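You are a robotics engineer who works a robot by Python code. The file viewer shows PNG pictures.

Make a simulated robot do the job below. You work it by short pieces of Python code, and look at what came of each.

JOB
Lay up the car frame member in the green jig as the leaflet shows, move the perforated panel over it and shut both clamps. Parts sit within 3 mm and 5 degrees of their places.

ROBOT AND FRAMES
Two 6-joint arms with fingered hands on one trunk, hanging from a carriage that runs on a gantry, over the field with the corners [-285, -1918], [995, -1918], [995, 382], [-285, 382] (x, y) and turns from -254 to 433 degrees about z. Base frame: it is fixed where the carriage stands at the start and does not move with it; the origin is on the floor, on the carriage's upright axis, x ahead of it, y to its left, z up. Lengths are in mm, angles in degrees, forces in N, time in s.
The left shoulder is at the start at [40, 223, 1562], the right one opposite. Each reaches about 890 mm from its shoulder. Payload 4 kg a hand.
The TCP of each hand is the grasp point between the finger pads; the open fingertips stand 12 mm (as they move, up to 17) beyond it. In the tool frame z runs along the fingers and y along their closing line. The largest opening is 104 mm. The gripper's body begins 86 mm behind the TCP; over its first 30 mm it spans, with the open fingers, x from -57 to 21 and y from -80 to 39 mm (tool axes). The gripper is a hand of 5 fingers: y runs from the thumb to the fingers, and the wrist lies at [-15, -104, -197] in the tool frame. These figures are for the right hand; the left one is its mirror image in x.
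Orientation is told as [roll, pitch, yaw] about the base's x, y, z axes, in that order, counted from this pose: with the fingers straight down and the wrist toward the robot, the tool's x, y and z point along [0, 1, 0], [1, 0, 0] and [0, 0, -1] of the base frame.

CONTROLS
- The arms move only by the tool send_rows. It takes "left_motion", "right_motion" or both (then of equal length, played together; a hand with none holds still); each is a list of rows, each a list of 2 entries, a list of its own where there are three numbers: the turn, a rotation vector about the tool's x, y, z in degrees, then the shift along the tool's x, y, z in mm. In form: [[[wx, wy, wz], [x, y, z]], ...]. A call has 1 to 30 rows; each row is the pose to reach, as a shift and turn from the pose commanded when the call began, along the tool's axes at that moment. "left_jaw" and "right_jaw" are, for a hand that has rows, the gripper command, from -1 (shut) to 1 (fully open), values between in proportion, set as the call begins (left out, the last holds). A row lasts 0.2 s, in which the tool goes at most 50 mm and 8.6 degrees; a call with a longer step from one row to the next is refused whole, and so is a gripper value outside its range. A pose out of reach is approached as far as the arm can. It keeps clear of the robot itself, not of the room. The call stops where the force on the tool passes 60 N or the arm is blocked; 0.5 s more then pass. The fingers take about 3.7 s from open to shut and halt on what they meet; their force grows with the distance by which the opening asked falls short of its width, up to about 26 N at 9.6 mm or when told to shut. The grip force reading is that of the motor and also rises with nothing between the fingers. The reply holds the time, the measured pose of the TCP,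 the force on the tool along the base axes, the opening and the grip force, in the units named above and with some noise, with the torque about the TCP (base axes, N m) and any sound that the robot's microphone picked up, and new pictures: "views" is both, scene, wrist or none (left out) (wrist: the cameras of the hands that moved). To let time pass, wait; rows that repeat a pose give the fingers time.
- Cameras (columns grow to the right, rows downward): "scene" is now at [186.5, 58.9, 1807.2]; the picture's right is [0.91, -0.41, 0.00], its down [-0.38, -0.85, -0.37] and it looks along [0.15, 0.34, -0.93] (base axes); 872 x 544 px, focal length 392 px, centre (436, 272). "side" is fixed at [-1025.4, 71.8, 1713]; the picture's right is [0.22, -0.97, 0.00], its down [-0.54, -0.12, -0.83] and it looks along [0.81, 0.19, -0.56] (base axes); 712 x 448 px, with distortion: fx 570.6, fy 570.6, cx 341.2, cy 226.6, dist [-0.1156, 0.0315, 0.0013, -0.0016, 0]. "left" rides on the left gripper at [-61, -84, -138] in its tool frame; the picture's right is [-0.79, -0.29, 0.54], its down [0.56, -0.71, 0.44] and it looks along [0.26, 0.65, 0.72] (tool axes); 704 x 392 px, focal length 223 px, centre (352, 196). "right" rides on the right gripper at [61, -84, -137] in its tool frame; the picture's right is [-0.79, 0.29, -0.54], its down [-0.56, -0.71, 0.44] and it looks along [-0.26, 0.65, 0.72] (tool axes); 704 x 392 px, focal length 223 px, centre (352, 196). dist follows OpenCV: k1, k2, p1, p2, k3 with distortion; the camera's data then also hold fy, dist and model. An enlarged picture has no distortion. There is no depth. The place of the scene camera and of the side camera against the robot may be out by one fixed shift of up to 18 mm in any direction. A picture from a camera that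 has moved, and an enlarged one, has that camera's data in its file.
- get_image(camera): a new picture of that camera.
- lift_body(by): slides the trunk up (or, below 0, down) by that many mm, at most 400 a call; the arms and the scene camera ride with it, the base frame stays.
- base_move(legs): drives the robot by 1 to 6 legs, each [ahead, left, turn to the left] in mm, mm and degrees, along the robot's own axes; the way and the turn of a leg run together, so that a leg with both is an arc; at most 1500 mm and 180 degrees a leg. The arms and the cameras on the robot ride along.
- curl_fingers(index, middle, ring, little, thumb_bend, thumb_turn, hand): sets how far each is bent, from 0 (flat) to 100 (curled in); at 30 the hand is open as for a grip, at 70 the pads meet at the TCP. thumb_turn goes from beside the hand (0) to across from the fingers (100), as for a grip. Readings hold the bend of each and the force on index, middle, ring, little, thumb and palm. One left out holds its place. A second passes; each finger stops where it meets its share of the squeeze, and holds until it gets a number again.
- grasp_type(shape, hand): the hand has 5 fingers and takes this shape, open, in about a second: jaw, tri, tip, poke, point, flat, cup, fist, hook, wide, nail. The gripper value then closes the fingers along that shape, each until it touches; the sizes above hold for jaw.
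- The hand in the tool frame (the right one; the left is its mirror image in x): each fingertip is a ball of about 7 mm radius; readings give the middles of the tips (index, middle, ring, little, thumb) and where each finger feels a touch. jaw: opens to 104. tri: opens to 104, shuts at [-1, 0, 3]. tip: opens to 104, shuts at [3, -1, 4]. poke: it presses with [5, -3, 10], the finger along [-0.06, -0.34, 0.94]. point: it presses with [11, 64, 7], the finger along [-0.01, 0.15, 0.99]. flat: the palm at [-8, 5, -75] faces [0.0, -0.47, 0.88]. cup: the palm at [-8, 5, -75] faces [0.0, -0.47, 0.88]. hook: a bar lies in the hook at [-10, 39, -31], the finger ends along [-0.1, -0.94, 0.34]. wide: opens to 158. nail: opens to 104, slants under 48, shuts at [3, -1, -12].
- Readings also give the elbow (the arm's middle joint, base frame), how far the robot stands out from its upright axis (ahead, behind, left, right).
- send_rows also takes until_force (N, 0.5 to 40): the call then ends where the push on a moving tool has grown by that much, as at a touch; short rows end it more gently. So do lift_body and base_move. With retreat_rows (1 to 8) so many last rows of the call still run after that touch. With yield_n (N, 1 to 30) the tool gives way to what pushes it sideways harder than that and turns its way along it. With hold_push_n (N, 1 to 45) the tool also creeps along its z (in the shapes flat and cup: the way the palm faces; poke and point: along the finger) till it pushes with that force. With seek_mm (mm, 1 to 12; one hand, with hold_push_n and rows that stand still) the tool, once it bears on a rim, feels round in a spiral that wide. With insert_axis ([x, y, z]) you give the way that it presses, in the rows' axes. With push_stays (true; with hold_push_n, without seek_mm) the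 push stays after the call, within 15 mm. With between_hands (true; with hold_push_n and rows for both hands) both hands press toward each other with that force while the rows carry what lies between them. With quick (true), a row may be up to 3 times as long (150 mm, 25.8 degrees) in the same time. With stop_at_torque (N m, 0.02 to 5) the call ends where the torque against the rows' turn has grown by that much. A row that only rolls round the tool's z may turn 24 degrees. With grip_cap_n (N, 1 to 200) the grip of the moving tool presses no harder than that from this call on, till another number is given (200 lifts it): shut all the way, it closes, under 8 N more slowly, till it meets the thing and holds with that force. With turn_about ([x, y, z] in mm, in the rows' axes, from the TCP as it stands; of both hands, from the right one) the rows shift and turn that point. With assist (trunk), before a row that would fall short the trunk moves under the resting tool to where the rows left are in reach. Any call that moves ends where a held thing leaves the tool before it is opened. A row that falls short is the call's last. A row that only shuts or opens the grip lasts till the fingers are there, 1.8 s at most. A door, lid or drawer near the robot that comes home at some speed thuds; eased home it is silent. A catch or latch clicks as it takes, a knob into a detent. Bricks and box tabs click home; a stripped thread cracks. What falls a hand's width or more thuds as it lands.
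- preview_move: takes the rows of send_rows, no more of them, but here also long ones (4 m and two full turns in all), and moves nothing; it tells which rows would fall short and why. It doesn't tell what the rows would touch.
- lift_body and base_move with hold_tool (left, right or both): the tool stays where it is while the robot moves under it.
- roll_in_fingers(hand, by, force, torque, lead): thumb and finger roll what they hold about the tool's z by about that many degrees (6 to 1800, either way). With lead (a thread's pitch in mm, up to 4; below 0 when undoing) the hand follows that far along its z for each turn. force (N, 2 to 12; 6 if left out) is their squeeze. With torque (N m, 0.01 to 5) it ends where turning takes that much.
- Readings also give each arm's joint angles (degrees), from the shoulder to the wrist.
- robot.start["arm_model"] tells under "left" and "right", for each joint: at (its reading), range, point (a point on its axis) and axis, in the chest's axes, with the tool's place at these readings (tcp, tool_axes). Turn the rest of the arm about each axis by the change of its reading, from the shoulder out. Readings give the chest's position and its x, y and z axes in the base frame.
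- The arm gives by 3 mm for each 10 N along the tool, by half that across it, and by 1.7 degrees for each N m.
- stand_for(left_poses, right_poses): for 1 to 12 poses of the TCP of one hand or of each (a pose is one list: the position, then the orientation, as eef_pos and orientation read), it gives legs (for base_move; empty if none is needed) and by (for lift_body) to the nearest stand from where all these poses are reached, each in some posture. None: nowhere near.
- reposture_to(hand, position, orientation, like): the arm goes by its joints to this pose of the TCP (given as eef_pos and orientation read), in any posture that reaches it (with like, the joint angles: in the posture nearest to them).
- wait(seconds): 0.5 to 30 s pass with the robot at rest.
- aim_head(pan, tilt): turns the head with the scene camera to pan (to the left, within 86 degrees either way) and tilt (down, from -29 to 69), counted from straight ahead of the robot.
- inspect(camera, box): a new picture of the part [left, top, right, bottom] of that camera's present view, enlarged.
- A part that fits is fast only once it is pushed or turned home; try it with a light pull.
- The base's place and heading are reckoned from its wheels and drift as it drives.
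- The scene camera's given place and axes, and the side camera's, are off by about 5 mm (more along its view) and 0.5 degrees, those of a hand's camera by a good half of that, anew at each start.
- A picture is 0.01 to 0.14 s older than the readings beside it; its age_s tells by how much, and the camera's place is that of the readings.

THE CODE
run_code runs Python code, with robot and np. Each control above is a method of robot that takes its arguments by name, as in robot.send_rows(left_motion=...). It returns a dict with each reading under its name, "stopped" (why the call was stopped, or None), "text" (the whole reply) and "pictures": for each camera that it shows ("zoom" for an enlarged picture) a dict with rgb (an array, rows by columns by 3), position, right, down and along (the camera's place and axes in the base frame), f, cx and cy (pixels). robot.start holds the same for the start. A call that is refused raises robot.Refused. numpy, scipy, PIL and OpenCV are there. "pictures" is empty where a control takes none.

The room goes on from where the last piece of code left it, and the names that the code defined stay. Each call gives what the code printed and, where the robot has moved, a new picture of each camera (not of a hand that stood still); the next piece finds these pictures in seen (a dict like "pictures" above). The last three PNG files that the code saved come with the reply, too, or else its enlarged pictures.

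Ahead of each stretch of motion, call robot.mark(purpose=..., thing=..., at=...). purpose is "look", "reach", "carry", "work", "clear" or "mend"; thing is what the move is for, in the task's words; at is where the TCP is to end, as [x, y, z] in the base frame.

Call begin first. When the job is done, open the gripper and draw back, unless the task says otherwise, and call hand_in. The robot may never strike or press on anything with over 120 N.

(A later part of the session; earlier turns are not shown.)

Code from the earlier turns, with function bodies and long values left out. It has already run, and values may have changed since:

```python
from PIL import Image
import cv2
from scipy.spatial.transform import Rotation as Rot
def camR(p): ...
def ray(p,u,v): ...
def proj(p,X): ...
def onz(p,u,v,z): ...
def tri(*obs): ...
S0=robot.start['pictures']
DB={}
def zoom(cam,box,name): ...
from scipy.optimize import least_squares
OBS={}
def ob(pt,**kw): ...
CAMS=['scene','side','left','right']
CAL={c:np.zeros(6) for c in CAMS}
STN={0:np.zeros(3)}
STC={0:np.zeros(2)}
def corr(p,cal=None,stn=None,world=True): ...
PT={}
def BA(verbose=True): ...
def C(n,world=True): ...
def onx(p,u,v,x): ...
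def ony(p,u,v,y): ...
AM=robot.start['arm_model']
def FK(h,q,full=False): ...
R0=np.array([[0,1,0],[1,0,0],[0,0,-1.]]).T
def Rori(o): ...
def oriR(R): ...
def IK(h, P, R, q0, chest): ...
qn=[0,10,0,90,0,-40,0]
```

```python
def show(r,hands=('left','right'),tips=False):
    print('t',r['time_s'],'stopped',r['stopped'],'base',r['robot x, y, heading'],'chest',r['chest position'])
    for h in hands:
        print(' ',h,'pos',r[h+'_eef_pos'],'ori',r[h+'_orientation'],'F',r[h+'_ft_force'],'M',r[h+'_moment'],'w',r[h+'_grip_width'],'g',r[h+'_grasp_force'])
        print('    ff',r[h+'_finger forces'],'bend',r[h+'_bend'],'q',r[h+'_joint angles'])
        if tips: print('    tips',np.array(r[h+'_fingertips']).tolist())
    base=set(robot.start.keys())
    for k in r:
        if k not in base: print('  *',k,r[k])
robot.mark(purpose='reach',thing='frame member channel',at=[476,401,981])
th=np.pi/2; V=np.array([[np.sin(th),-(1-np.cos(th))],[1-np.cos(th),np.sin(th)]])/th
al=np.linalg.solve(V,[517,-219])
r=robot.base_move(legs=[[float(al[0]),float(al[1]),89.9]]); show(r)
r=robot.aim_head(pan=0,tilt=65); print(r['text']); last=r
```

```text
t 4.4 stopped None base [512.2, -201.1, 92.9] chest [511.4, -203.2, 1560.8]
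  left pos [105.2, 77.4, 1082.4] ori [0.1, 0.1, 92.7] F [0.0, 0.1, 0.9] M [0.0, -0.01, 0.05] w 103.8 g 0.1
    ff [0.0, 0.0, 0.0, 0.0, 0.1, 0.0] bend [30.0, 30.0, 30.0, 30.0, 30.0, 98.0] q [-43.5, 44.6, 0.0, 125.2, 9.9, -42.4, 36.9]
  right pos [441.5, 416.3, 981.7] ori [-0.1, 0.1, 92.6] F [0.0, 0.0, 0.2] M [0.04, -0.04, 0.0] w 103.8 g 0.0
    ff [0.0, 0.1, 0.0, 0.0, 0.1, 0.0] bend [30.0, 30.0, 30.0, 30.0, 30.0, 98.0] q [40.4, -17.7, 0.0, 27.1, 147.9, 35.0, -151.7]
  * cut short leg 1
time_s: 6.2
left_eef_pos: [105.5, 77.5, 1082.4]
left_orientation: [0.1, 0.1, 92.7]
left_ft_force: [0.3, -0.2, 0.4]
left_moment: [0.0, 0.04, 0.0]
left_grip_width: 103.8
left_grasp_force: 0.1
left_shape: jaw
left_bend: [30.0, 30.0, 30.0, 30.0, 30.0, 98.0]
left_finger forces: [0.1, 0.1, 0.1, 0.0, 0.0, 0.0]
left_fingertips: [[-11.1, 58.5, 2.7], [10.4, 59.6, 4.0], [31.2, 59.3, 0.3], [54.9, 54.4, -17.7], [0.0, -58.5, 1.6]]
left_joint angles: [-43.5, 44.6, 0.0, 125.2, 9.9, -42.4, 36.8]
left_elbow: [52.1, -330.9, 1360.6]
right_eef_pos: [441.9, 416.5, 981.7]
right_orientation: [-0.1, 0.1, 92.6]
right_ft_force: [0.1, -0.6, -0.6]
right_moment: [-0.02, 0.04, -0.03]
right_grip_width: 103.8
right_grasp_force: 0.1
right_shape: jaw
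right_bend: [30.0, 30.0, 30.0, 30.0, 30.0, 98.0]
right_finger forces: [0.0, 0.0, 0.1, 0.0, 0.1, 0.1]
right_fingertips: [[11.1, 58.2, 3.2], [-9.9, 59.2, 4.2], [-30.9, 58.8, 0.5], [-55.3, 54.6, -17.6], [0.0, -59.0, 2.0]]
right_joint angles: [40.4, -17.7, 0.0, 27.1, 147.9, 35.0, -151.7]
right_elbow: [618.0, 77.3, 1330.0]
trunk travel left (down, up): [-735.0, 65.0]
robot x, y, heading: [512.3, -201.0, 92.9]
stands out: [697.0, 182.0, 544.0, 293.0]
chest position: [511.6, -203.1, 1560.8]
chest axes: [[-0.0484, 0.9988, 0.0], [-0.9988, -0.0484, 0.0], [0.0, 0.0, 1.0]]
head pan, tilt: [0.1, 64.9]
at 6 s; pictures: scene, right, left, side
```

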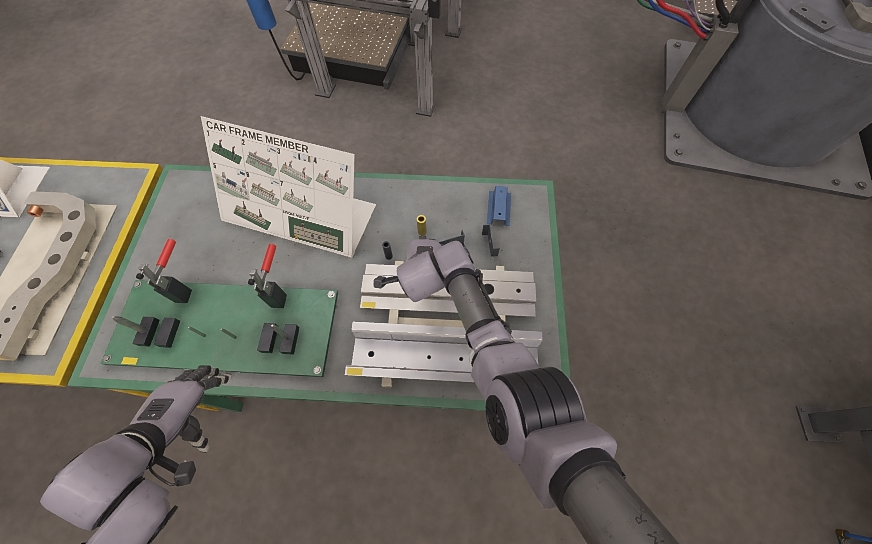

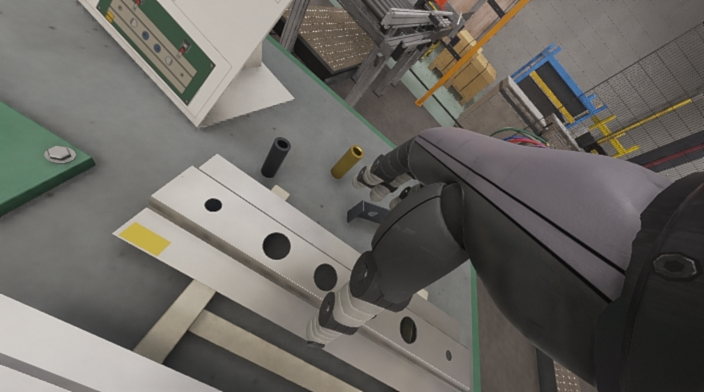

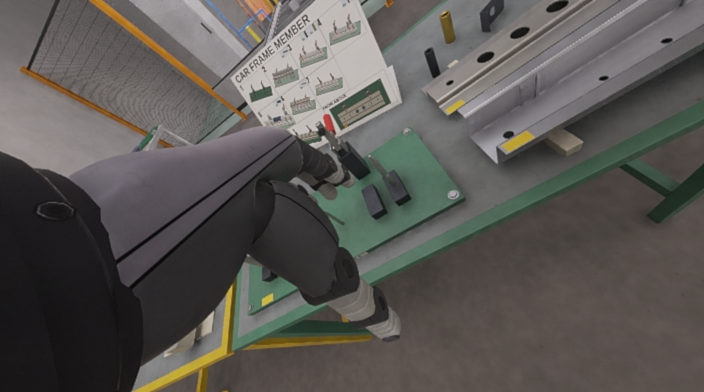

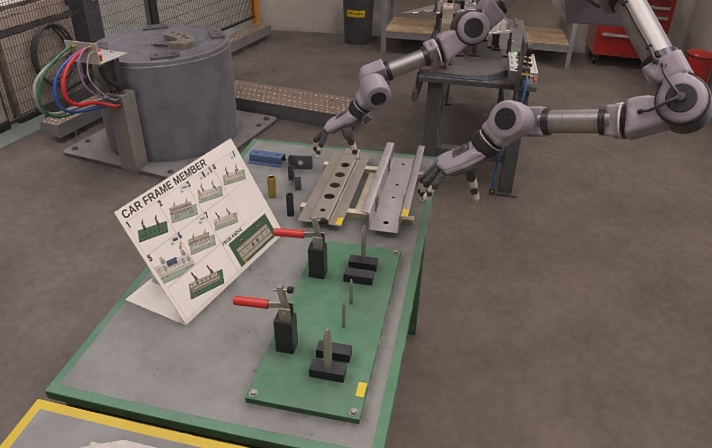

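```python
ST=1
def newst(r):
    global ST
    prev=max(STN); ST=prev+1
    STC[ST]=np.array(r['robot x, y, heading'][:2],float); STN[ST]=STN[prev].copy()
newst(last)
def zoom(cam,box,name):
    r=robot.inspect(camera=cam,box=[float(b) for b in box]); p=r['pictures']['zoom']; p['cam']=cam; p['st']=ST
    DB[name]=p
    Image.fromarray(p['rgb']).save(name+'.png')
    return p
def keep(cam,name):
    p=dict(seen[cam]); p['cam']=cam; p['st']=ST; DB[name]=p
keep('scene','s1');keep('left','l1');keep('right','r1')
zoom('scene',[265,140,365,205],'s1_lf34')
zoom('scene',[205,160,305,235],'s1_lf56')
zoom('scene',[270,180,370,260],'s1_lf7')
```

```text
at 6 s; pictures: s1_lf34.png, s1_lf56.png, s1_lf7.png
```

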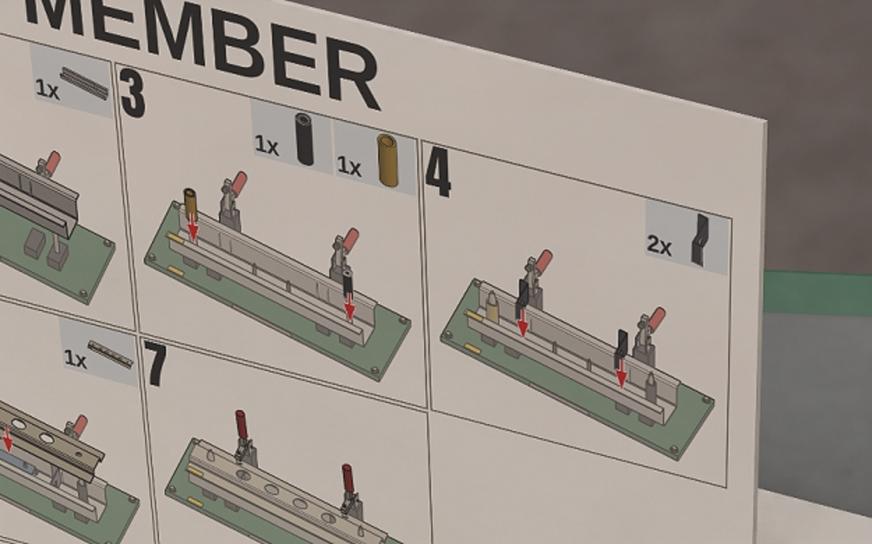

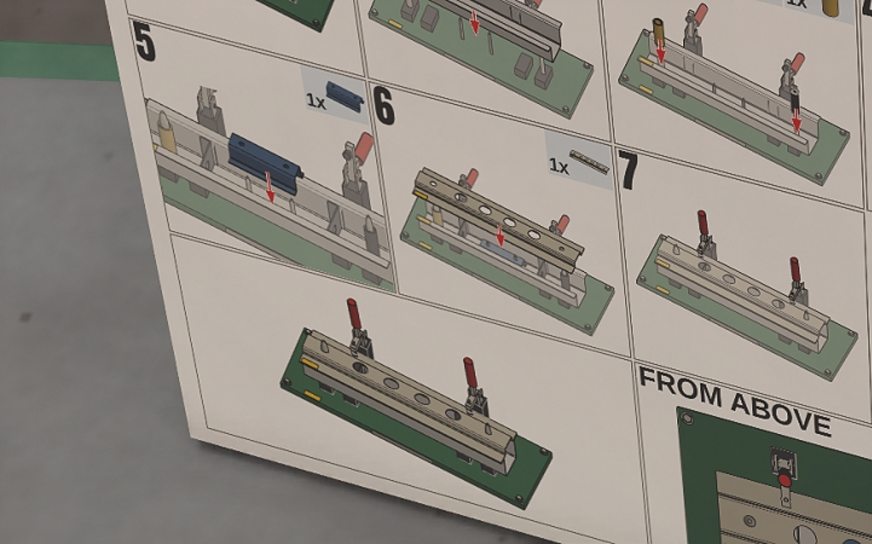

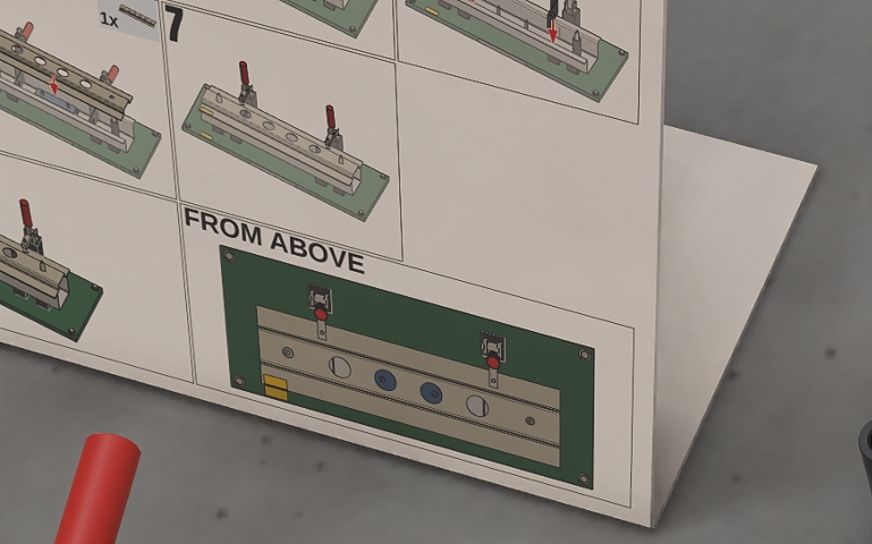

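```python
zoom('scene',[95,230,245,375],'s1_jigL')
zoom('scene',[225,235,445,385],'s1_jigR')
zoom('side',[400,125,520,215],'d1_hand')
```

```text
at 6 s; pictures: s1_jigL.png, s1_jigR.png, d1_hand.png
```

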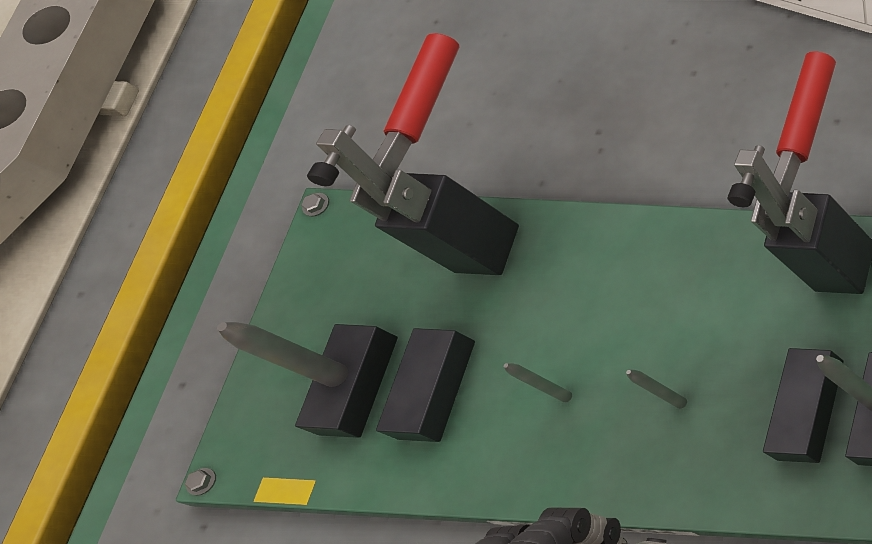

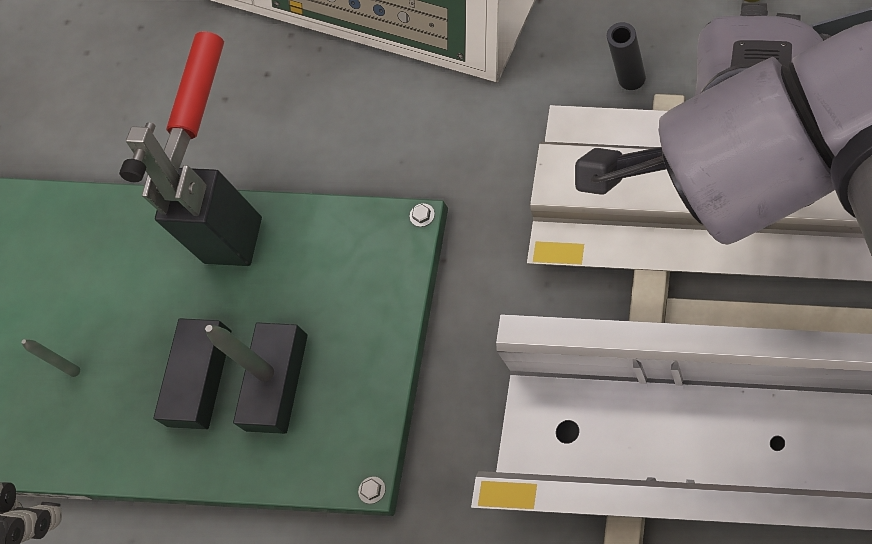

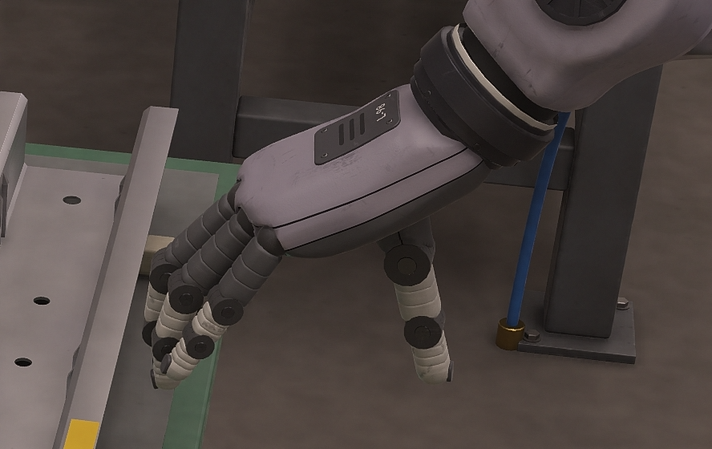

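```python
zoom('scene',[372,175,532,275],'s1_small')
zoom('right',[100,110,400,290],'r1_small')
zoom('left',[300,40,560,220],'l1_jig')
```

```text
at 6 s; pictures: s1_small.png, r1_small.png, l1_jig.png
```

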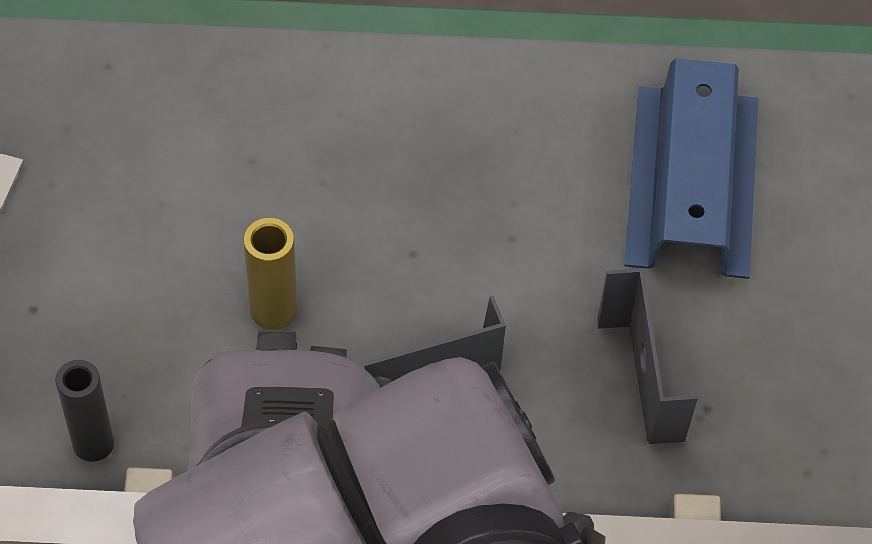

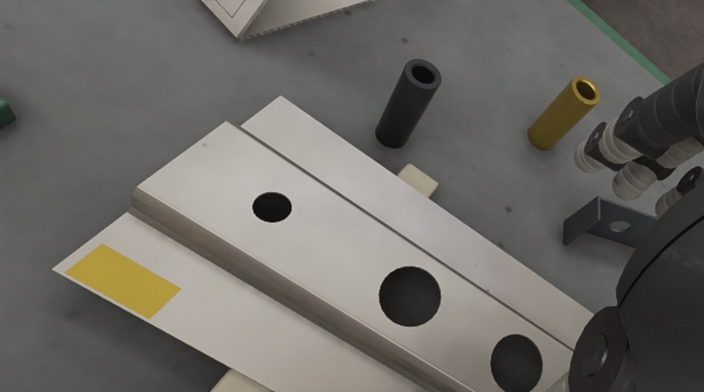

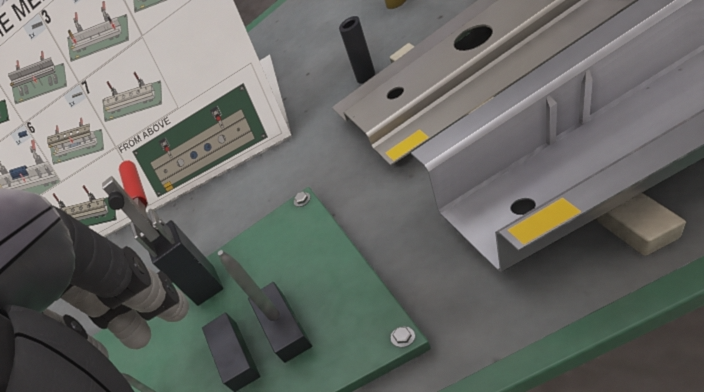

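```python
ob('chL',s1_jigR=(567.5,431.5),l1_jig=(523,206.5))
ob('chm1',s1_jigR=(777.5,443))
ob('chFL',s1_jigR=(471,508),l1_jig=(519,250))
ob('chBL',s1_jigR=(501,314.5),l1_jig=(411,154))
ob('pFL',s1_jigR=(527,263.5),l1_jig=(389,165),r1_small=(52,268.5))
ob('pBL',s1_jigR=(550.5,105),l1_jig=(333,107),r1_small=(281,96))
ob('pL',l1_jig=(395.5,93),r1_small=(272,207))
ob('p1',l1_jig=(473.5,37.5),r1_small=(410,295.5))
ob('pinR',s1_jigR=(209.5,328.5),l1_jig=(222.5,253))
ob('pinm2',s1_jigL=(629.5,372.5))
ob('pinm1',s1_jigL=(506.5,365.5))
ob('pinL',s1_jigL=(223,326.5),d0_clampL=(495.5,220.5))
ob('boltFR',s1_jigR=(371,489),l1_jig=(402.5,335.5))
ob('boltBR',s1_jigR=(421.5,213),l1_jig=(301,198))
ob('boltFL',s1_jigL=(198,480.5),d0_near=(578,326))
ob('boltBL',s1_jigL=(313,202),d0_near=(70.5,230))
ob('gold',s1_small=(269,239),r1_small=(585,90.5))
ob('black',s1_small=(77.5,378.5),r1_small=(422.5,74),d0_small=(384.5,300.5),l1_jig=(349.5,23))
ob('blueB',s1_small=(703.5,90))
ob('blueF',s1_small=(696.5,211))
BA()
print('ribs',[ony(C('s1_jigR'),u,v,284.5) for u,v in [(642.5,382.5),(679.5,384),(637,360),(675,361)]])
print('ribs l1',[ony(C('l1_jig'),u,v,283.5) for u,v in [(553,145),(587,123),(551,96),(588,71)]])
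print('ribs r0',[ony(C('r0_chanR'),u,v,282.5) for u,v in [(62,235),(73,231),(118,208),(128,204),(20,184),(33,179),(86,156),(98,151)]],[ony(C('r0_chanR'),u,v,286) for u,v in [(3,163),(82,136),(55,228),(112,202)]])
def width(name,uv1,uv2,z): 
    return float(np.linalg.norm(onz(C(name),*uv1,z)-onz(C(name),*uv2,z)))
print('holes',width('s0_Lends',(425.5,393),(454.5,393),845),width('s0_Lends',(653.5,295),(672,295),845),width('s0_Rends',(456.5,375),(477,375),846), 'panel',width('s0_Lends',(298,112.5),(326,112.5),861))
print('pins',[np.linalg.norm(onx(C(n),a,v,x)-onx(C(n),b,v,x)) for n,a,b,v,x in [('d0_clampL',480,513,300,-247),('d0_clampL',554,569,170,-102),('d0_clampR',525,550,170,121)]])
```

```text
chL [332.1 245.2 842.6] {'s0_Lends': 0.3, 'l0_chanL': 0.2, 'd0_ends': 0.3, 's1_jigR': 0.5, 'l1_jig': 0.7}
chm1 [477.5 245.  842.4] {'s0_Lends': 0.4, 'l0_chanL': 1.0, 'd0_ends': 0.3, 's1_jigR': 0.2}
chm2 [556.7 244.3 843.1] {'s0_Lends': 1.0, 'l0_chanL': 2.1, 'd0_ends': 0.4, 'r0_chanR': 1.5}
chR [702.9 244.2 842.2] {'s0_Rends': 0.2, 'r0_chanR': 0.5, 'd0_far': 0.0, 'l0': 1.1}
chFL [287.  180.6 898.3] {'s0_Lends': 1.2, 'l0_chanL': 1.0, 'd0_ends': 1.9, 's1_jigR': 0.4, 'l1_jig': 0.7}
chBL [287.2 309.6 896.8] {'s0_Lends': 1.0, 'l0_chanL': 0.2, 'd0_ends': 1.1, 's1_jigR': 0.6, 'l1_jig': 0.3}
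chFR [749.  180.3 896.6] {'s0_Rends': 0.4, 'r0_chanR': 0.6, 'd0_far': 0.1}
chBR [748.1 308.2 897.5] {'s0_Rends': 0.4, 'r0_chanR': 0.1, 'd0_far': 0.5}
pL [332.2 430.5 859.5] {'s0_Lends': 0.2, 'l0_chanL': 1.0, 'd0_ends': 0.6, 'l1_jig': 0.5, 'r1_small': 0.7}
p1 [412.4 430.6 859. ] {'s0_Lends': 0.1, 'l0_chanL': 1.3, 'd0_ends': 0.1, 'l1_jig': 0.7, 'r1_small': 0.7}
pR [703.2 429.8 859.1] {'s0_Rends': 0.1, 'd0_far': 0.0}
pFL [286.6 366.5 843.5] {'s0_Lends': 1.6, 'd0_ends': 0.5, 'l0': 1.2, 's1_jigR': 1.1, 'l1_jig': 1.0, 'r1_small': 1.0}
pBL [287.5 495.1 843.1] {'s0_Lends': 1.2, 'd0_ends': 0.1, 's1_jigR': 0.4, 'l1_jig': 0.7, 'r1_small': 0.9}
pFR [748.5 366.1 841.5] {'s0_Rends': 0.4, 'd0_far': 0.6, 'r0_chanR': 1.3}
tabFR [810.1 150.9 820.3] {'s0_Rends': 0.2, 'r0_chanR': 0.8, 'd0_far': 0.5}
pinR [121.8 270.5 962.4] {'s0_jig': 0.9, 'd0_clampR': 0.1, 's1_jigR': 0.4, 'l1_jig': 1.6}
pinm2 [-23.7 271.1 908.3] {'s0_jig': 0.4, 'd0_clampL': 0.4, 's1_jigL': 0.2}
pinm1 [-104.2  271.5  908.7] {'s0_jig': 0.2, 'd0_clampL': 0.1, 's1_jigL': 0.1}
boltFR [203.  199.2 841.7] {'s0_jig': 0.3, 'd0_clampR': 1.1, 'l0': 1.2, 's1_jigR': 0.5, 'l1_jig': 1.1}
boltBR [203.  402.  840.8] {'s0_jig': 0.2, 'l0': 0.8, 's1_jigR': 0.7, 'l1_jig': 0.3}
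gold [433.6 619.5 891.4] {'s0_small': 0.5, 'd0_small': 0.3, 's1_small': 0.2, 'r1_small': 0.2}
blueB [664.2 754.3 852.1] {'s0_small': 0.1, 'd0_small': 0.1, 's1_small': 0.2}
blueF [659.  674.5 851.7] {'s0_small': 0.5, 'd0_small': 0.1, 's1_small': 0.3}
blkR_FL [106.8 235.  860.4] {'s0_jig': 2.8, 'd0_clampR': 1.3}
blkR_BL [107.  306.8 859.9] {'s0_jig': 0.2, 'd0_clampR': 0.1}
blkR_BR [136.5 306.6 859. ] {'s0_jig': 1.3, 'd0_clampR': 0.8}
pinL [-249.5  271.8  963. ] {'s1_jigL': 0.2, 'd0_clampL': 0.2}
boltFL [-330.5  201.4  841.9] {'s1_jigL': 0.9, 'd0_near': 0.5}
boltBL [-329.9  403.9  842.4] {'s1_jigL': 0.1, 'd0_near': 0.0}
black [343.9 532.8 891.4] {'s1_small': 0.3, 'r1_small': 0.7, 'd0_small': 0.4, 'l1_jig': 0.4}
{'scene': array([ 0.25, -0.37, -0.08, 12.19,  1.16, -7.12]), 'side': array([  0.32,   0.18,   0.15,   3.09, -13.39,  -7.29]), 'left': array([-0.27,  0.06, -0.27, -0.12, -0.42, -0.85]), 'right': array([-0.01, -0.04,  0.06,  2.02,  2.9 ,  2.81])} {0: array([0., 0., 0.]), 1: array([-1.98, -2.78, -0.03])}
ribs [array([379.18, 284.5 , 835.39]), array([405.51, 284.5 , 836.4 ]), array([381.54, 284.5 , 891.87]), array([407.32, 284.5 , 894.07])]
ribs l1 [array([383.09, 283.5 , 840.22]), array([409.61, 283.5 , 841.24]), array([381.09, 283.5 , 892.1 ]), array([407.26, 283.5 , 893.  ])]
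ribs r0 [array([608.8 , 282.5 , 841.29]), array([613.21, 282.5 , 840.35]), array([634.57, 282.5 , 840.83]), array([639.47, 282.5 , 840.15]), array([609.07, 282.5 , 880.97]), array([613.59, 282.5 , 880.88]), array([634.32, 282.5 , 881.92]), array([639.41, 282.5 , 882.06])] [array([610.57, 286.  , 889.93]), array([638.76, 286.  , 889.11]), array([609.8 , 286.  , 842.84]), array([635.46, 286.  , 841.94])]
holes 16.755456311044323 10.911437627484245 12.959811276541387 panel 16.988497856871714
pins [np.float64(17.115911489745606), np.float64(8.647162341472054), np.float64(12.570984205390785)]
at 6 s; pictures: none, as the robot has not moved
```

```python
for n in ['s1','s1_jigL','s1_jigR','s1_small','l1','l1_jig','r1','r1_small']: print(n,DB[n]['position'].tolist(),DB[n]['along'].tolist())
def grp(n): return n.split('_')[0]
for n in DB: DB[n]['g']=grp(n)
GN={}
def corr(p,cal=None,stn=None,gn=None,world=True):
    cal=CAL if cal is None else cal; stn=STN if stn is None else stn; gn=GN if gn is None else gn
    k=cal[p['cam']]+gn.get(p.get('g'),0)
    if '_R' not in p:
        U,_,Vt=np.linalg.svd(camR(p)); p['_R']=U@Vt
    R=p['_R']
    pos=np.array(p['position'],float)+R@k[3:]; R=R@cv2.Rodrigues(np.radians(k[:3]))[0]
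    if world and p['cam']!='side':
        s=stn.get(p['st'],np.zeros(3)); a=np.radians(s[2]); Rz=np.array([[np.cos(a),-np.sin(a),0],[np.sin(a),np.cos(a),0],[0,0,1]]); c=np.r_[STC.get(p['st'],np.zeros(2)),0]
        pos=Rz@(pos-c)+c+np.r_[s[:2],0]; R=Rz@R
    q={a:b for a,b in p.items() if a!='_R'}; q.update(position=pos,right=R[:,0],down=R[:,1],along=R[:,2]); return q
LEVEL=[['chL','chm1','chm2','chR'],['chFL','chBL','chFR','chBR'],['pL','p1','pR'],['pFL','pBL','pFR'],['pinR','pinL'],['pinm1','pinm2'],['boltFR','boltBR','boltFL','boltBL'],['gold','black'],['blueB','blueF']]
DIST=[('chL','chR',370),('pL','pR',370),('pinL','pinR',370)]
from scipy.sparse import lil_matrix
def BA(verbose=True):
    names=[n for n in OBS if len(OBS[n])>=2]
    X0=[PT[n] if n in PT else tri(*[(corr(DB[k]),*uv) for k,uv in OBS[n].items()])[0] for n in names]
    used=sorted({k for n in names for k in OBS[n]})
    sts=sorted({DB[k]['st'] for k in used if DB[k]['st']!=0 and DB[k]['cam']!='side'})
    gs=sorted({DB[k]['g'] for k in used if DB[k]['cam']!='side'})
    o1=24; o2=o1+3*len(sts); o3=o2+6*len(gs); ix={n:i for i,n in enumerate(names)}
    per={k:([ix[n] for n in names if k in OBS[n]],np.array([OBS[n][k] for n in names if k in OBS[n]],float)) for k in used}
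    def unpack(x):
        cal={c:x[6*i:6*i+6] for i,c in enumerate(CAMS)}
        stn={0:np.zeros(3)}; stn.update({s:x[o1+3*i:o1+3+3*i] for i,s in enumerate(sts)})
        return cal,stn,{g:x[o2+6*i:o2+6*i+6] for i,g in enumerate(gs)},x[o3:].reshape(-1,3)
    def res(x):
        cal,stn,gn,X=unpack(x); r=[]
        for k in used:
            r.append(((proj(corr(DB[k],cal,stn,gn),X[per[k][0]])-per[k][1])/0.7).ravel())
        for c in CAMS:
            big=c in('scene','side')
            r+=[cal[c][:3]/(0.4 if big else 0.22),cal[c][3:]/(9 if big else 2)]
        for s in sts: r.append(stn[s]/np.array([10,10,1.]))
        for g in gs: r.append(gn[g]/np.array([.06,.06,.06,.5,.5,.5]))
        for L in LEVEL:
            z=X[[ix[n] for n in L if n in ix],2]; r.append((z-z.mean())/0.3)
        for a,b,d in DIST:
            if a in ix and b in ix: r.append([(np.linalg.norm(X[ix[a]]-X[ix[b]])-d)/0.4])
        return np.concatenate(r)
    x0=np.r_[np.concatenate([CAL[c] for c in CAMS]),np.concatenate([STN[s] for s in sts]),np.concatenate([GN.get(g,np.zeros(6)) for g in gs]),np.ravel(X0)]
    s=least_squares(res,x0,loss='soft_l1',f_scale=2.0,x_scale='jac',max_nfev=25)
    cal,stn,gn,X=unpack(s.x); CAL.update(cal); STN.update(stn); GN.update(gn)
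    for n,P in zip(names,X):
        PT[n]=P
        if verbose is True or (verbose and n in verbose): print(n,P.round(1),{k:round(float(np.linalg.norm(proj(corr(DB[k]),P)[0]-uv)),1) for k,uv in OBS[n].items()})
    print('cost',round(s.cost,1),CAL,{k:STN[k] for k in sts[-2:]})
    return s
s=BA(); print(GN)
def zoom(cam,box,name):
    r=robot.inspect(camera=cam,box=[float(b) for b in box]); p=r['pictures']['zoom']; p['cam']=cam; p['st']=ST; p['g']=grp(name)
    DB[name]=p
    Image.fromarray(p['rgb']).save(name+'.png')
    return p
def keep(cam,name):
    p=dict(seen[cam]); p['cam']=cam; p['st']=ST; p['g']=grp(name); DB[name]=p
def W2R(P):
    s=STN[ST]; c=np.r_[STC[ST],0]; Rz=Rot.from_euler('z',s[2],degrees=True).as_matrix()
    return Rz.T@(np.array(P,float)-c-np.r_[s[:2],0])+c
def R2W(P):
    s=STN[ST]; c=np.r_[STC[ST],0]; Rz=Rot.from_euler('z',s[2],degrees=True).as_matrix()
    return Rz@(np.array(P,float)-c)+c+np.r_[s[:2],0]
def tipsW(r,h): 
    return np.array([R2W(np.array(r[h+'_eef_pos'])+Rori(r[h+'_orientation'])@np.array(t)) for t in r[h+'_fingertips']])
def overlay(name,pts,out='ov.png',rad=None,lines=None):
    p=C(name); im=np.ascontiguousarray(DB[name]['rgb'].copy())
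    for P in pts:
        u,v=proj(p,P)[0]; d=(np.array(P)-p['position'])@p['along']
        cv2.circle(im,(int(round(u*16)),int(round(v*16))),int(16*(2 if rad is None else rad*p['f']/d)),(255,0,0),1,cv2.LINE_AA,4)
    for L in (lines or []):
        uv=proj(p,L); cv2.polylines(im,[np.round(uv*16).astype(np.int32)],False,(0,255,255),1,cv2.LINE_AA,4)
    Image.fromarray(im).save(out)
overlay('d1_hand',tipsW(last,'left'),'ov1.png',7)
overlay('l1',tipsW(last,'left'),'ov2.png',7)
```

```text
s1 [501.0, 27.1, 1811.1] [-0.021, 0.423, -0.9059]
s1_jigL [501.0, 27.1, 1811.1] [-0.021, 0.423, -0.9059]
s1_jigR [501.0, 27.1, 1811.1] [-0.021, 0.423, -0.9059]
s1_small [501.0, 27.1, 1811.1] [-0.021, 0.423, -0.9059]
l1 [172.7, -5.2, 1219.5] [-0.287, 0.634, -0.7181]
l1_jig [172.7, -5.2, 1219.5] [-0.287, 0.634, -0.7181]
r1 [385.3, 329.8, 1119.1] [0.2269, 0.6587, -0.7174]
r1_small [385.3, 329.8, 1119.1] [0.2269, 0.6587, -0.7174]
chL [330.9 245.5 844.3] {'s0_Lends': 0.3, 'l0_chanL': 0.2, 'd0_ends': 0.3, 's1_jigR': 0.2, 'l1_jig': 0.3}
chm1 [475.8 245.1 844.3] {'s0_Lends': 0.2, 'l0_chanL': 0.1, 'd0_ends': 0.2, 's1_jigR': 0.2}
chm2 [555.7 244.7 844.4] {'s0_Lends': 0.3, 'l0_chanL': 0.4, 'd0_ends': 0.2, 'r0_chanR': 0.3}
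chR [700.9 244.5 844.4] {'s0_Rends': 0.1, 'r0_chanR': 0.2, 'd0_far': 0.1, 'l0': 0.4}
chFL [285.9 181.2 899.5] {'s0_Lends': 0.9, 'l0_chanL': 0.6, 'd0_ends': 2.3, 's1_jigR': 0.3, 'l1_jig': 0.2}
chBL [286.2 309.6 898.8] {'s0_Lends': 1.1, 'l0_chanL': 0.2, 'd0_ends': 1.7, 's1_jigR': 0.3, 'l1_jig': 0.7}
chFR [746.4 180.9 899.1] {'s0_Rends': 0.2, 'r0_chanR': 0.6, 'd0_far': 0.4}
chBR [746.  308.4 899.3] {'s0_Rends': 0.6, 'r0_chanR': 0.3, 'd0_far': 0.4}
pL [331.5 430.3 860.5] {'s0_Lends': 0.1, 'l0_chanL': 1.3, 'd0_ends': 0.6, 'l1_jig': 0.1, 'r1_small': 0.2}
p1 [411.4 430.2 860.5] {'s0_Lends': 0.2, 'l0_chanL': 0.7, 'd0_ends': 0.2, 'l1_jig': 0.4, 'r1_small': 0.5}
pR [701.5 429.5 860.6] {'s0_Rends': 0.3, 'd0_far': 0.3}
pFL [286.2 366.5 844.3] {'s0_Lends': 1.1, 'd0_ends': 0.7, 'l0': 1.2, 's1_jigR': 0.5, 'l1_jig': 1.6, 'r1_small': 0.4}
pBL [286.9 494.6 844.2] {'s0_Lends': 1.1, 'd0_ends': 0.1, 's1_jigR': 0.4, 'l1_jig': 0.4, 'r1_small': 0.5}
pFR [746.  365.7 844. ] {'s0_Rends': 0.4, 'd0_far': 0.5, 'r0_chanR': 1.2}
tabFR [807.5 151.5 823. ] {'s0_Rends': 0.4, 'r0_chanR': 0.3, 'd0_far': 0.3}
pinR [121.3 271.  963.4] {'s0_jig': 0.8, 'd0_clampR': 0.0, 's1_jigR': 0.3, 'l1_jig': 1.4}
pinm2 [-23.7 271.5 909.3] {'s0_jig': 0.3, 'd0_clampL': 0.3, 's1_jigL': 0.2}
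pinm1 [-104.   271.9  909.4] {'s0_jig': 0.1, 'd0_clampL': 0.1, 's1_jigL': 0.0}
boltFR [202.3 199.7 843.1] {'s0_jig': 0.3, 'd0_clampR': 1.1, 'l0': 1.1, 's1_jigR': 0.3, 'l1_jig': 0.7}
boltBR [202.5 401.5 843. ] {'s0_jig': 0.2, 'l0': 0.6, 's1_jigR': 0.6, 'l1_jig': 0.6}
gold [432.3 618.6 892.4] {'s0_small': 0.6, 'd0_small': 0.3, 's1_small': 0.2, 'r1_small': 0.1}
blueB [662.3 752.8 853.3] {'s0_small': 0.1, 'd0_small': 0.2, 's1_small': 0.2}
blueF [657.  673.1 853.3] {'s0_small': 0.4, 'd0_small': 0.2, 's1_small': 0.3}
blkR_FL [106.5 235.4 861.7] {'s0_jig': 2.9, 'd0_clampR': 1.3}
blkR_BL [106.8 307.  861.1] {'s0_jig': 0.1, 'd0_clampR': 0.1}
blkR_BR [136.2 306.8 860.2] {'s0_jig': 1.2, 'd0_clampR': 0.8}
pinL [-248.8  272.3  963.4] {'s1_jigL': 0.2, 'd0_clampL': 0.2}
boltFL [-329.4  202.   842.9] {'s1_jigL': 1.0, 'd0_near': 0.4}
boltBL [-328.7  403.7  843. ] {'s1_jigL': 0.0, 'd0_near': 0.0}
black [343.  532.2 892.4] {'s1_small': 0.1, 'r1_small': 0.2, 'd0_small': 0.3, 'l1_jig': 0.6}
cost 52.0 {'scene': array([ 0.17, -0.29, -0.09,  9.56,  0.14, -5.55]), 'side': array([  0.39,   0.26,   0.07,   0.99, -12.18,  -3.09]), 'left': array([-0.24,  0.13, -0.14, -0.83, -0.52, -0.67]), 'right': array([ 0.05, -0.1 , -0.02,  1.23,  2.66,  2.23])} {1: array([-2.07, -1.81, -0.03])}
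{'l0': array([-0.02,  0.06,  0.01,  0.43,  0.08, -0.21]), 'l1': array([ 0.  , -0.05, -0.02, -0.5 , -0.11,  0.17]), 'r0': array([ 0.02, -0.02,  0.04, -0.1 , -0.27,  0.  ]), 'r1': array([-0.01,  0.01, -0.04,  0.18,  0.44,  0.12]), 's0': array([ 0.01,  0.01, -0.  ,  0.09, -0.13,  0.09]), 's1': array([-0.01, -0.02,  0.  , -0.06,  0.13, -0.11])}
at 6 s; pictures: ov1.png, ov2.png
```

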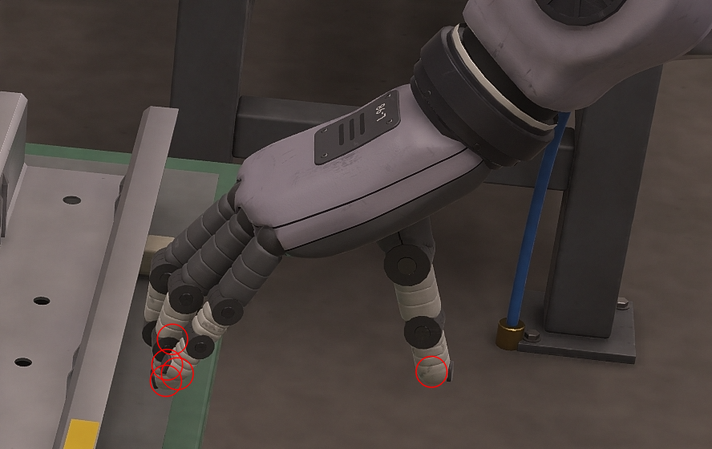

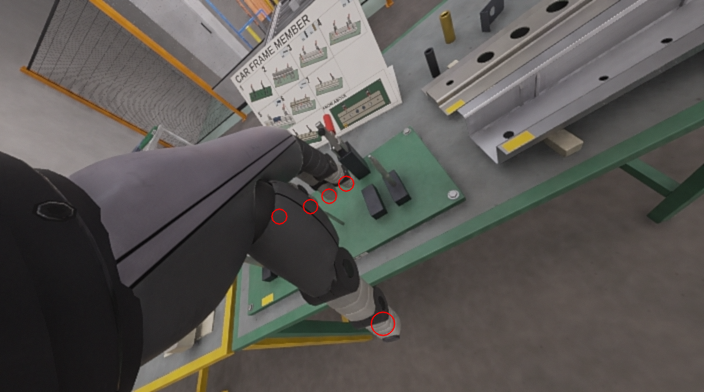

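```python
from scipy.spatial.transform import Slerp
def pose(h,r=None):
    r=last if r is None else r
    return np.array(r[h+'_eef_pos'],float),Rori(r[h+'_orientation'])
def chest(r=None):
    r=last if r is None else r
    a=np.array(r['chest axes'])[0]; return np.r_[r['chest position'],np.degrees(np.arctan2(a[1],a[0]))]
def dense(P0,R0_,wps,blend=25):
    Ps=[np.array(P0,float)]; Rs=[R0_]
    for w in wps:
        Ps.append(np.array(w[0],float)); Rs.append(Rs[-1] if w[1] is None else (Rori(w[1]) if np.ndim(w[1])==1 else np.array(w[1])))
    L=[max(np.linalg.norm(Ps[i+1]-Ps[i]),np.degrees(Rot.from_matrix(Rs[i].T@Rs[i+1]).magnitude())*5.8,1e-3) for i in range(len(wps))]
    S=np.r_[0,np.cumsum(L)]; s=np.linspace(0,S[-1],400)
    Ps=np.array(Ps); lin=lambda t:np.stack([np.interp(t,S,Ps[:,k]) for k in range(3)],-1)
    P=lin(s)
    for i in range(1,len(S)-1):
        b=min(blend,L[i-1]/2,L[i]/2); m=(s>S[i]-b)&(s<S[i]+b); t=((s[m]-S[i]+b)/(2*b))[:,None]
        P[m]=(1-t)**2*lin(S[i]-b)+2*t*(1-t)*Ps[i]+t*t*lin(S[i]+b)
    return s,P,Slerp(S,Rot.from_matrix(np.array(Rs)))
def prof(n):
    w=np.ones(n)
    if n>=6: w[[0,-1]]=.4; w[[1,-2]]=.8
    elif n>=3: w[[0,-1]]=.6
    return np.cumsum(w)/w.sum(),w.max()/w.sum()
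def plan(step=40,blend=25,n=None,**hw):
    D={h:dense(*pose(h),w,blend) for h,w in hw.items()}
    Lm=max(d[0][-1] for d in D.values())
    if n is None:
        n=1
        while Lm*prof(n)[1]>step: n+=1
    out={}; ab={}
    for h,(s,P,sl) in D.items():
        P0,R_=pose(h); rows=[]; ab[h]=[]
        for t in np.minimum(prof(n)[0]*s[-1],s[-1]):
            p=np.array([np.interp(t,s,P[:,k]) for k in range(3)]); R=sl(t).as_matrix(); ab[h].append((p,R))
            rows.append([np.degrees(Rot.from_matrix(R_.T@R).as_rotvec()).tolist(),(R_.T@(p-P0)).tolist()])
        out[h+'_motion']=rows
    return out,ab
def check(ab,every=1,ch=None):
    for h,L in ab.items():
        q=np.array(last[h+'_joint angles'])
        for i,(p,R) in enumerate(L):
            q,e=IK(h,p,R,q,chest() if ch is None else ch)
            if i%every==0 or i==len(L)-1 or e>1: print(h,i,p.round(0),q.round(0),round(e,1))
def send(rows,quiet=False,tips=False,**kw):
    global last
    last=robot.send_rows(**rows,**kw)
    if not quiet: show(last,[h for h in('left','right') if h+'_motion' in rows],tips)
    return last
def delta(n=1,hold=0,**hd):
    out={}
    for h,d in hd.items():
        R=pose(h)[1]; d=np.array(d,float); w=d[3:] if len(d)>3 else np.zeros(3)
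        rows=[[(R.T@w*t).tolist(),(R.T@d[:3]*t).tolist()] for t in np.arange(1,n+1)/n]
        out[h+'_motion']=rows+[rows[-1]]*hold
    return out
chC=(PT['chL']+PT['chR'])/2; chU=PT['chR']-PT['chL']; chU[2]=0; chU/=np.linalg.norm(chU); chYaw=np.degrees(np.arctan2(chU[1],chU[0]))
print(chC,chYaw)
gR=W2R(chC+180*chU); gL=W2R(chC-180*chU); gR[2]=gL[2]=889
q1,e=IK('right',gR+[0,0,80],Rori([0,0,90]),qn,chest()); print(q1,e)
q0=np.array(last['right_joint angles']); ch=chest(); Rz=Rot.from_euler('z',ch[3],degrees=True).as_matrix()
for t in np.linspace(0,1,9):
    P,T=FK('right',q0+(q1-q0)*t); print((Rz@P+ch[:3]).round(0),oriR(Rz@T).round(0))
rows,ab=plan(left=[(gL+[0,0,80],[0,0,89.9])]); check(ab,2); print(robot.preview_move(**rows)['text'])
```

```text
[515.91 244.98 844.36] -0.15299254740816576
[ -6.77 -10.7    0.    91.69 -12.66 -47.92   3.3 ] 8.213493723383568e-13
[442. 415. 980.] [-0.  0. 93.]
[476. 451. 983.] [  1. -16.  88.]
[496. 468. 997.] [  5. -29.  87.]
[ 507.  462. 1008.] [  9. -37.  91.]
[ 516.  437. 1008.] [ 11. -39.  98.]
[534. 398. 995.] [ 11. -33. 104.]
[570. 351. 976.] [ 11. -23. 106.]
[626. 299. 963.] [  7. -10. 102.]
[698. 246. 969.] [ 0. -0. 90.]
left 0 [ 117.   86. 1077.] [-39.  38.   0. 125.  12. -47.  29.] 0.0
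left 2 [ 166.  122. 1053.] [-26.  17.   0. 121.   9. -57.   9.] 0.0
left 4 [ 222.  162. 1026.] [-18.   1.   0. 113.   2. -59.  -1.] 0.0
left 6 [277. 203. 999.] [-11. -10.   0. 102.  -6. -54.  -5.] 0.0
left 8 [327. 239. 974.] [ -5. -16.   0.  90. -14. -48.  -4.] 0.0
left 9 [338. 247. 969.] [ -3. -17.   0.  87. -15. -47.  -3.] 0.0
left hand would fall short: row 8, 9, 10 (row 8: the arm would meet the robot's body; short by 20.0 mm and 0.0 degrees; no clear posture reaches the last pose from here; it does with the tool turned by [11.0, -11.0, 0.0] degrees about the base axes; with assist the robot looks for a place from which the rows are in reach)
left fingertips at the last pose, as now bent (base frame): [[350.0, 305.0, 967.0], [329.0, 306.0, 966.0], [308.0, 306.0, 970.0], [284.0, 302.0, 987.0], [339.0, 188.0, 967.0]]
at 6 s; pictures: scene, side
```

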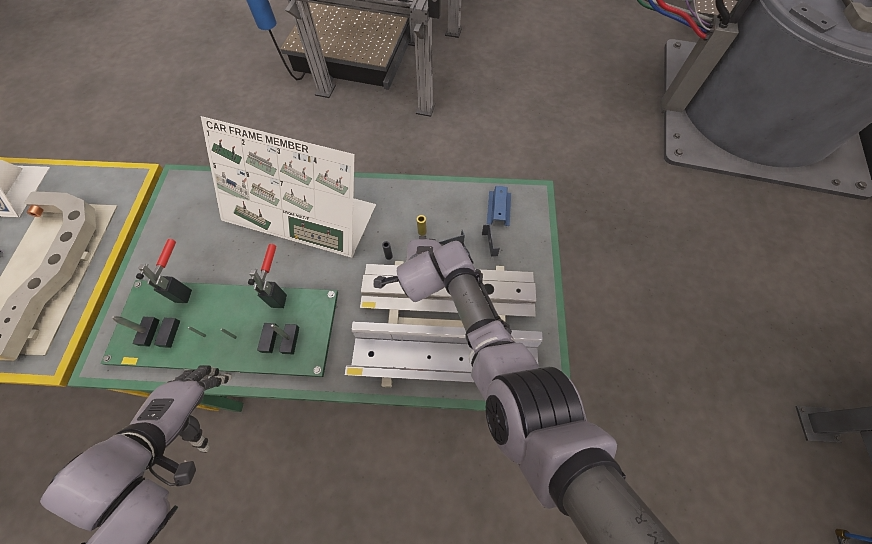

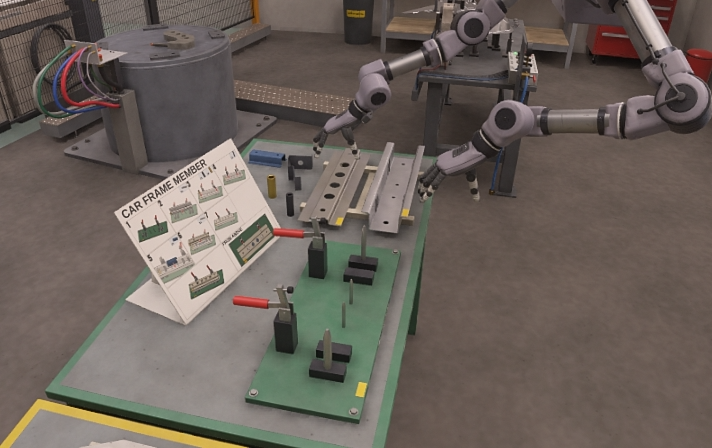

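```python
def pv(**hw):
    out={}
    for h,wps in hw.items():
        P0,R_=pose(h); rows=[]
        for p,o in wps:
            R=Rori(o) if np.ndim(o)==1 else o
            rows.append([np.degrees(Rot.from_matrix(R_.T@R).as_rotvec()).tolist(),(R_.T@(np.array(p,float)-P0)).tolist()])
        out[h+'_motion']=rows
    return robot.preview_move(**out)
ch=chest(); Rz=Rot.from_euler('z',ch[3],degrees=True).as_matrix()
for z in (890,970,1040,1120):
    for ah in (460,500,540,580,620):
        P=ch[:3]+Rz@np.array([ah,180,0.]); P[2]=z
        r=pv(left=[(P,[0,0,ch[3]])]); q,e=IK('left',P,Rori([0,0,ch[3]]),qn,ch)
        print(z,ah,q.round(0),round(e),r['text'].split('\n')[0][:130])
print([k for k in r])
```

```text
890 460 [  1. -11.   0.  68. -16. -32.   8.] 0 every row is in reach
890 500 [  8. -10.   0.  59. -17. -30.  10.] 0 every row is in reach
890 540 [ 16.  -9.   0.  47. -18. -27.  13.] 0 every row is in reach
890 580 [ 27.  -8.   0.  29. -23. -20.  20.] 0 every row is in reach
890 620 [ 39.  -5.   0.   2. -64.  -5.  64.] 15 left hand would fall short: row 1 (row 1: the arm is stretched; short by 20.0 mm and 0.0 degrees; the last pose is in reach with t
970 460 [ -3. -14.   0.  88. -14. -48.   1.] 0 left hand would fall short: row 1 (row 1: the arm would meet the robot's body; short by 19.0 mm and 0.0 degrees; no clear posture 
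970 500 [  3. -12.   0.  81. -14. -47.   3.] 0 left hand would fall short: row 1 (row 1: the arm would meet the robot's body; short by 9.0 mm and 0.0 degrees; the last pose is i
970 540 [ 10. -11.   0.  72. -14. -46.   5.] 0 every row is in reach
970 580 [ 18. -10.   0.  61. -14. -43.   7.] 0 every row is in reach
970 620 [ 27.  -9.   0.  48. -14. -38.  10.] 0 every row is in reach
1040 460 [ -4. -17.   0. 101. -15. -60.  -4.] 0 left hand would fall short: row 1 (row 1: the arm would meet the robot's body; short by 39.0 mm and 0.0 degrees; no clear posture 
1040 500 [  3. -15.   0.  94. -14. -60.  -1.] 0 left hand would fall short: row 1 (row 1: the arm would meet the robot's body; short by 32.0 mm and 0.0 degrees; no clear posture 
1040 540 [  9. -13.   0.  86. -14. -59.   1.] 0 left hand would fall short: row 1 (row 1: the arm would meet the robot's body; short by 24.0 mm and 0.0 degrees; no clear posture 
1040 580 [ 16. -12.   0.  77. -13. -57.   3.] 0 left hand would fall short: row 1 (row 1: the arm would meet the robot's body; short by 14.0 mm and 0.0 degrees; the last pose is 
1040 620 [ 24. -10.   0.  66. -13. -53.   5.] 0 every row is in reach
1120 460 [ -1. -21.   0. 113. -17. -74.  -8.] 0 left hand would fall short: row 1 (row 1: the arm would meet the robot's body; short by 55.0 mm and 0.0 degrees; no clear posture 
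1120 500 [  5. -18.   0. 106. -16. -74.  -5.] 0 left hand would fall short: row 1 (row 1: the arm would meet the robot's body; short by 50.0 mm and 0.0 degrees; no clear posture 
1120 540 [ 12. -16.   0.  98. -15. -73.  -2.] 0 left hand would fall short: row 1 (row 1: the arm would meet the robot's body; short by 47.0 mm and 0.0 degrees; no clear posture 
1120 580 [ 18. -14.   0.  89. -14. -70.   0.] 0 left hand would fall short: row 1 (row 1: the arm would meet the robot's body; short by 39.0 mm and 0.0 degrees; the last pose is 
1120 620 [ 25. -12.   0.  80. -13. -67.   2.] 0 every row is in reach
['stopped', 'text', 'every row is in reach', 'left fingertips at the last pose, as now bent (base frame)', 'pictures']
at 6 s; pictures: scene, side
```

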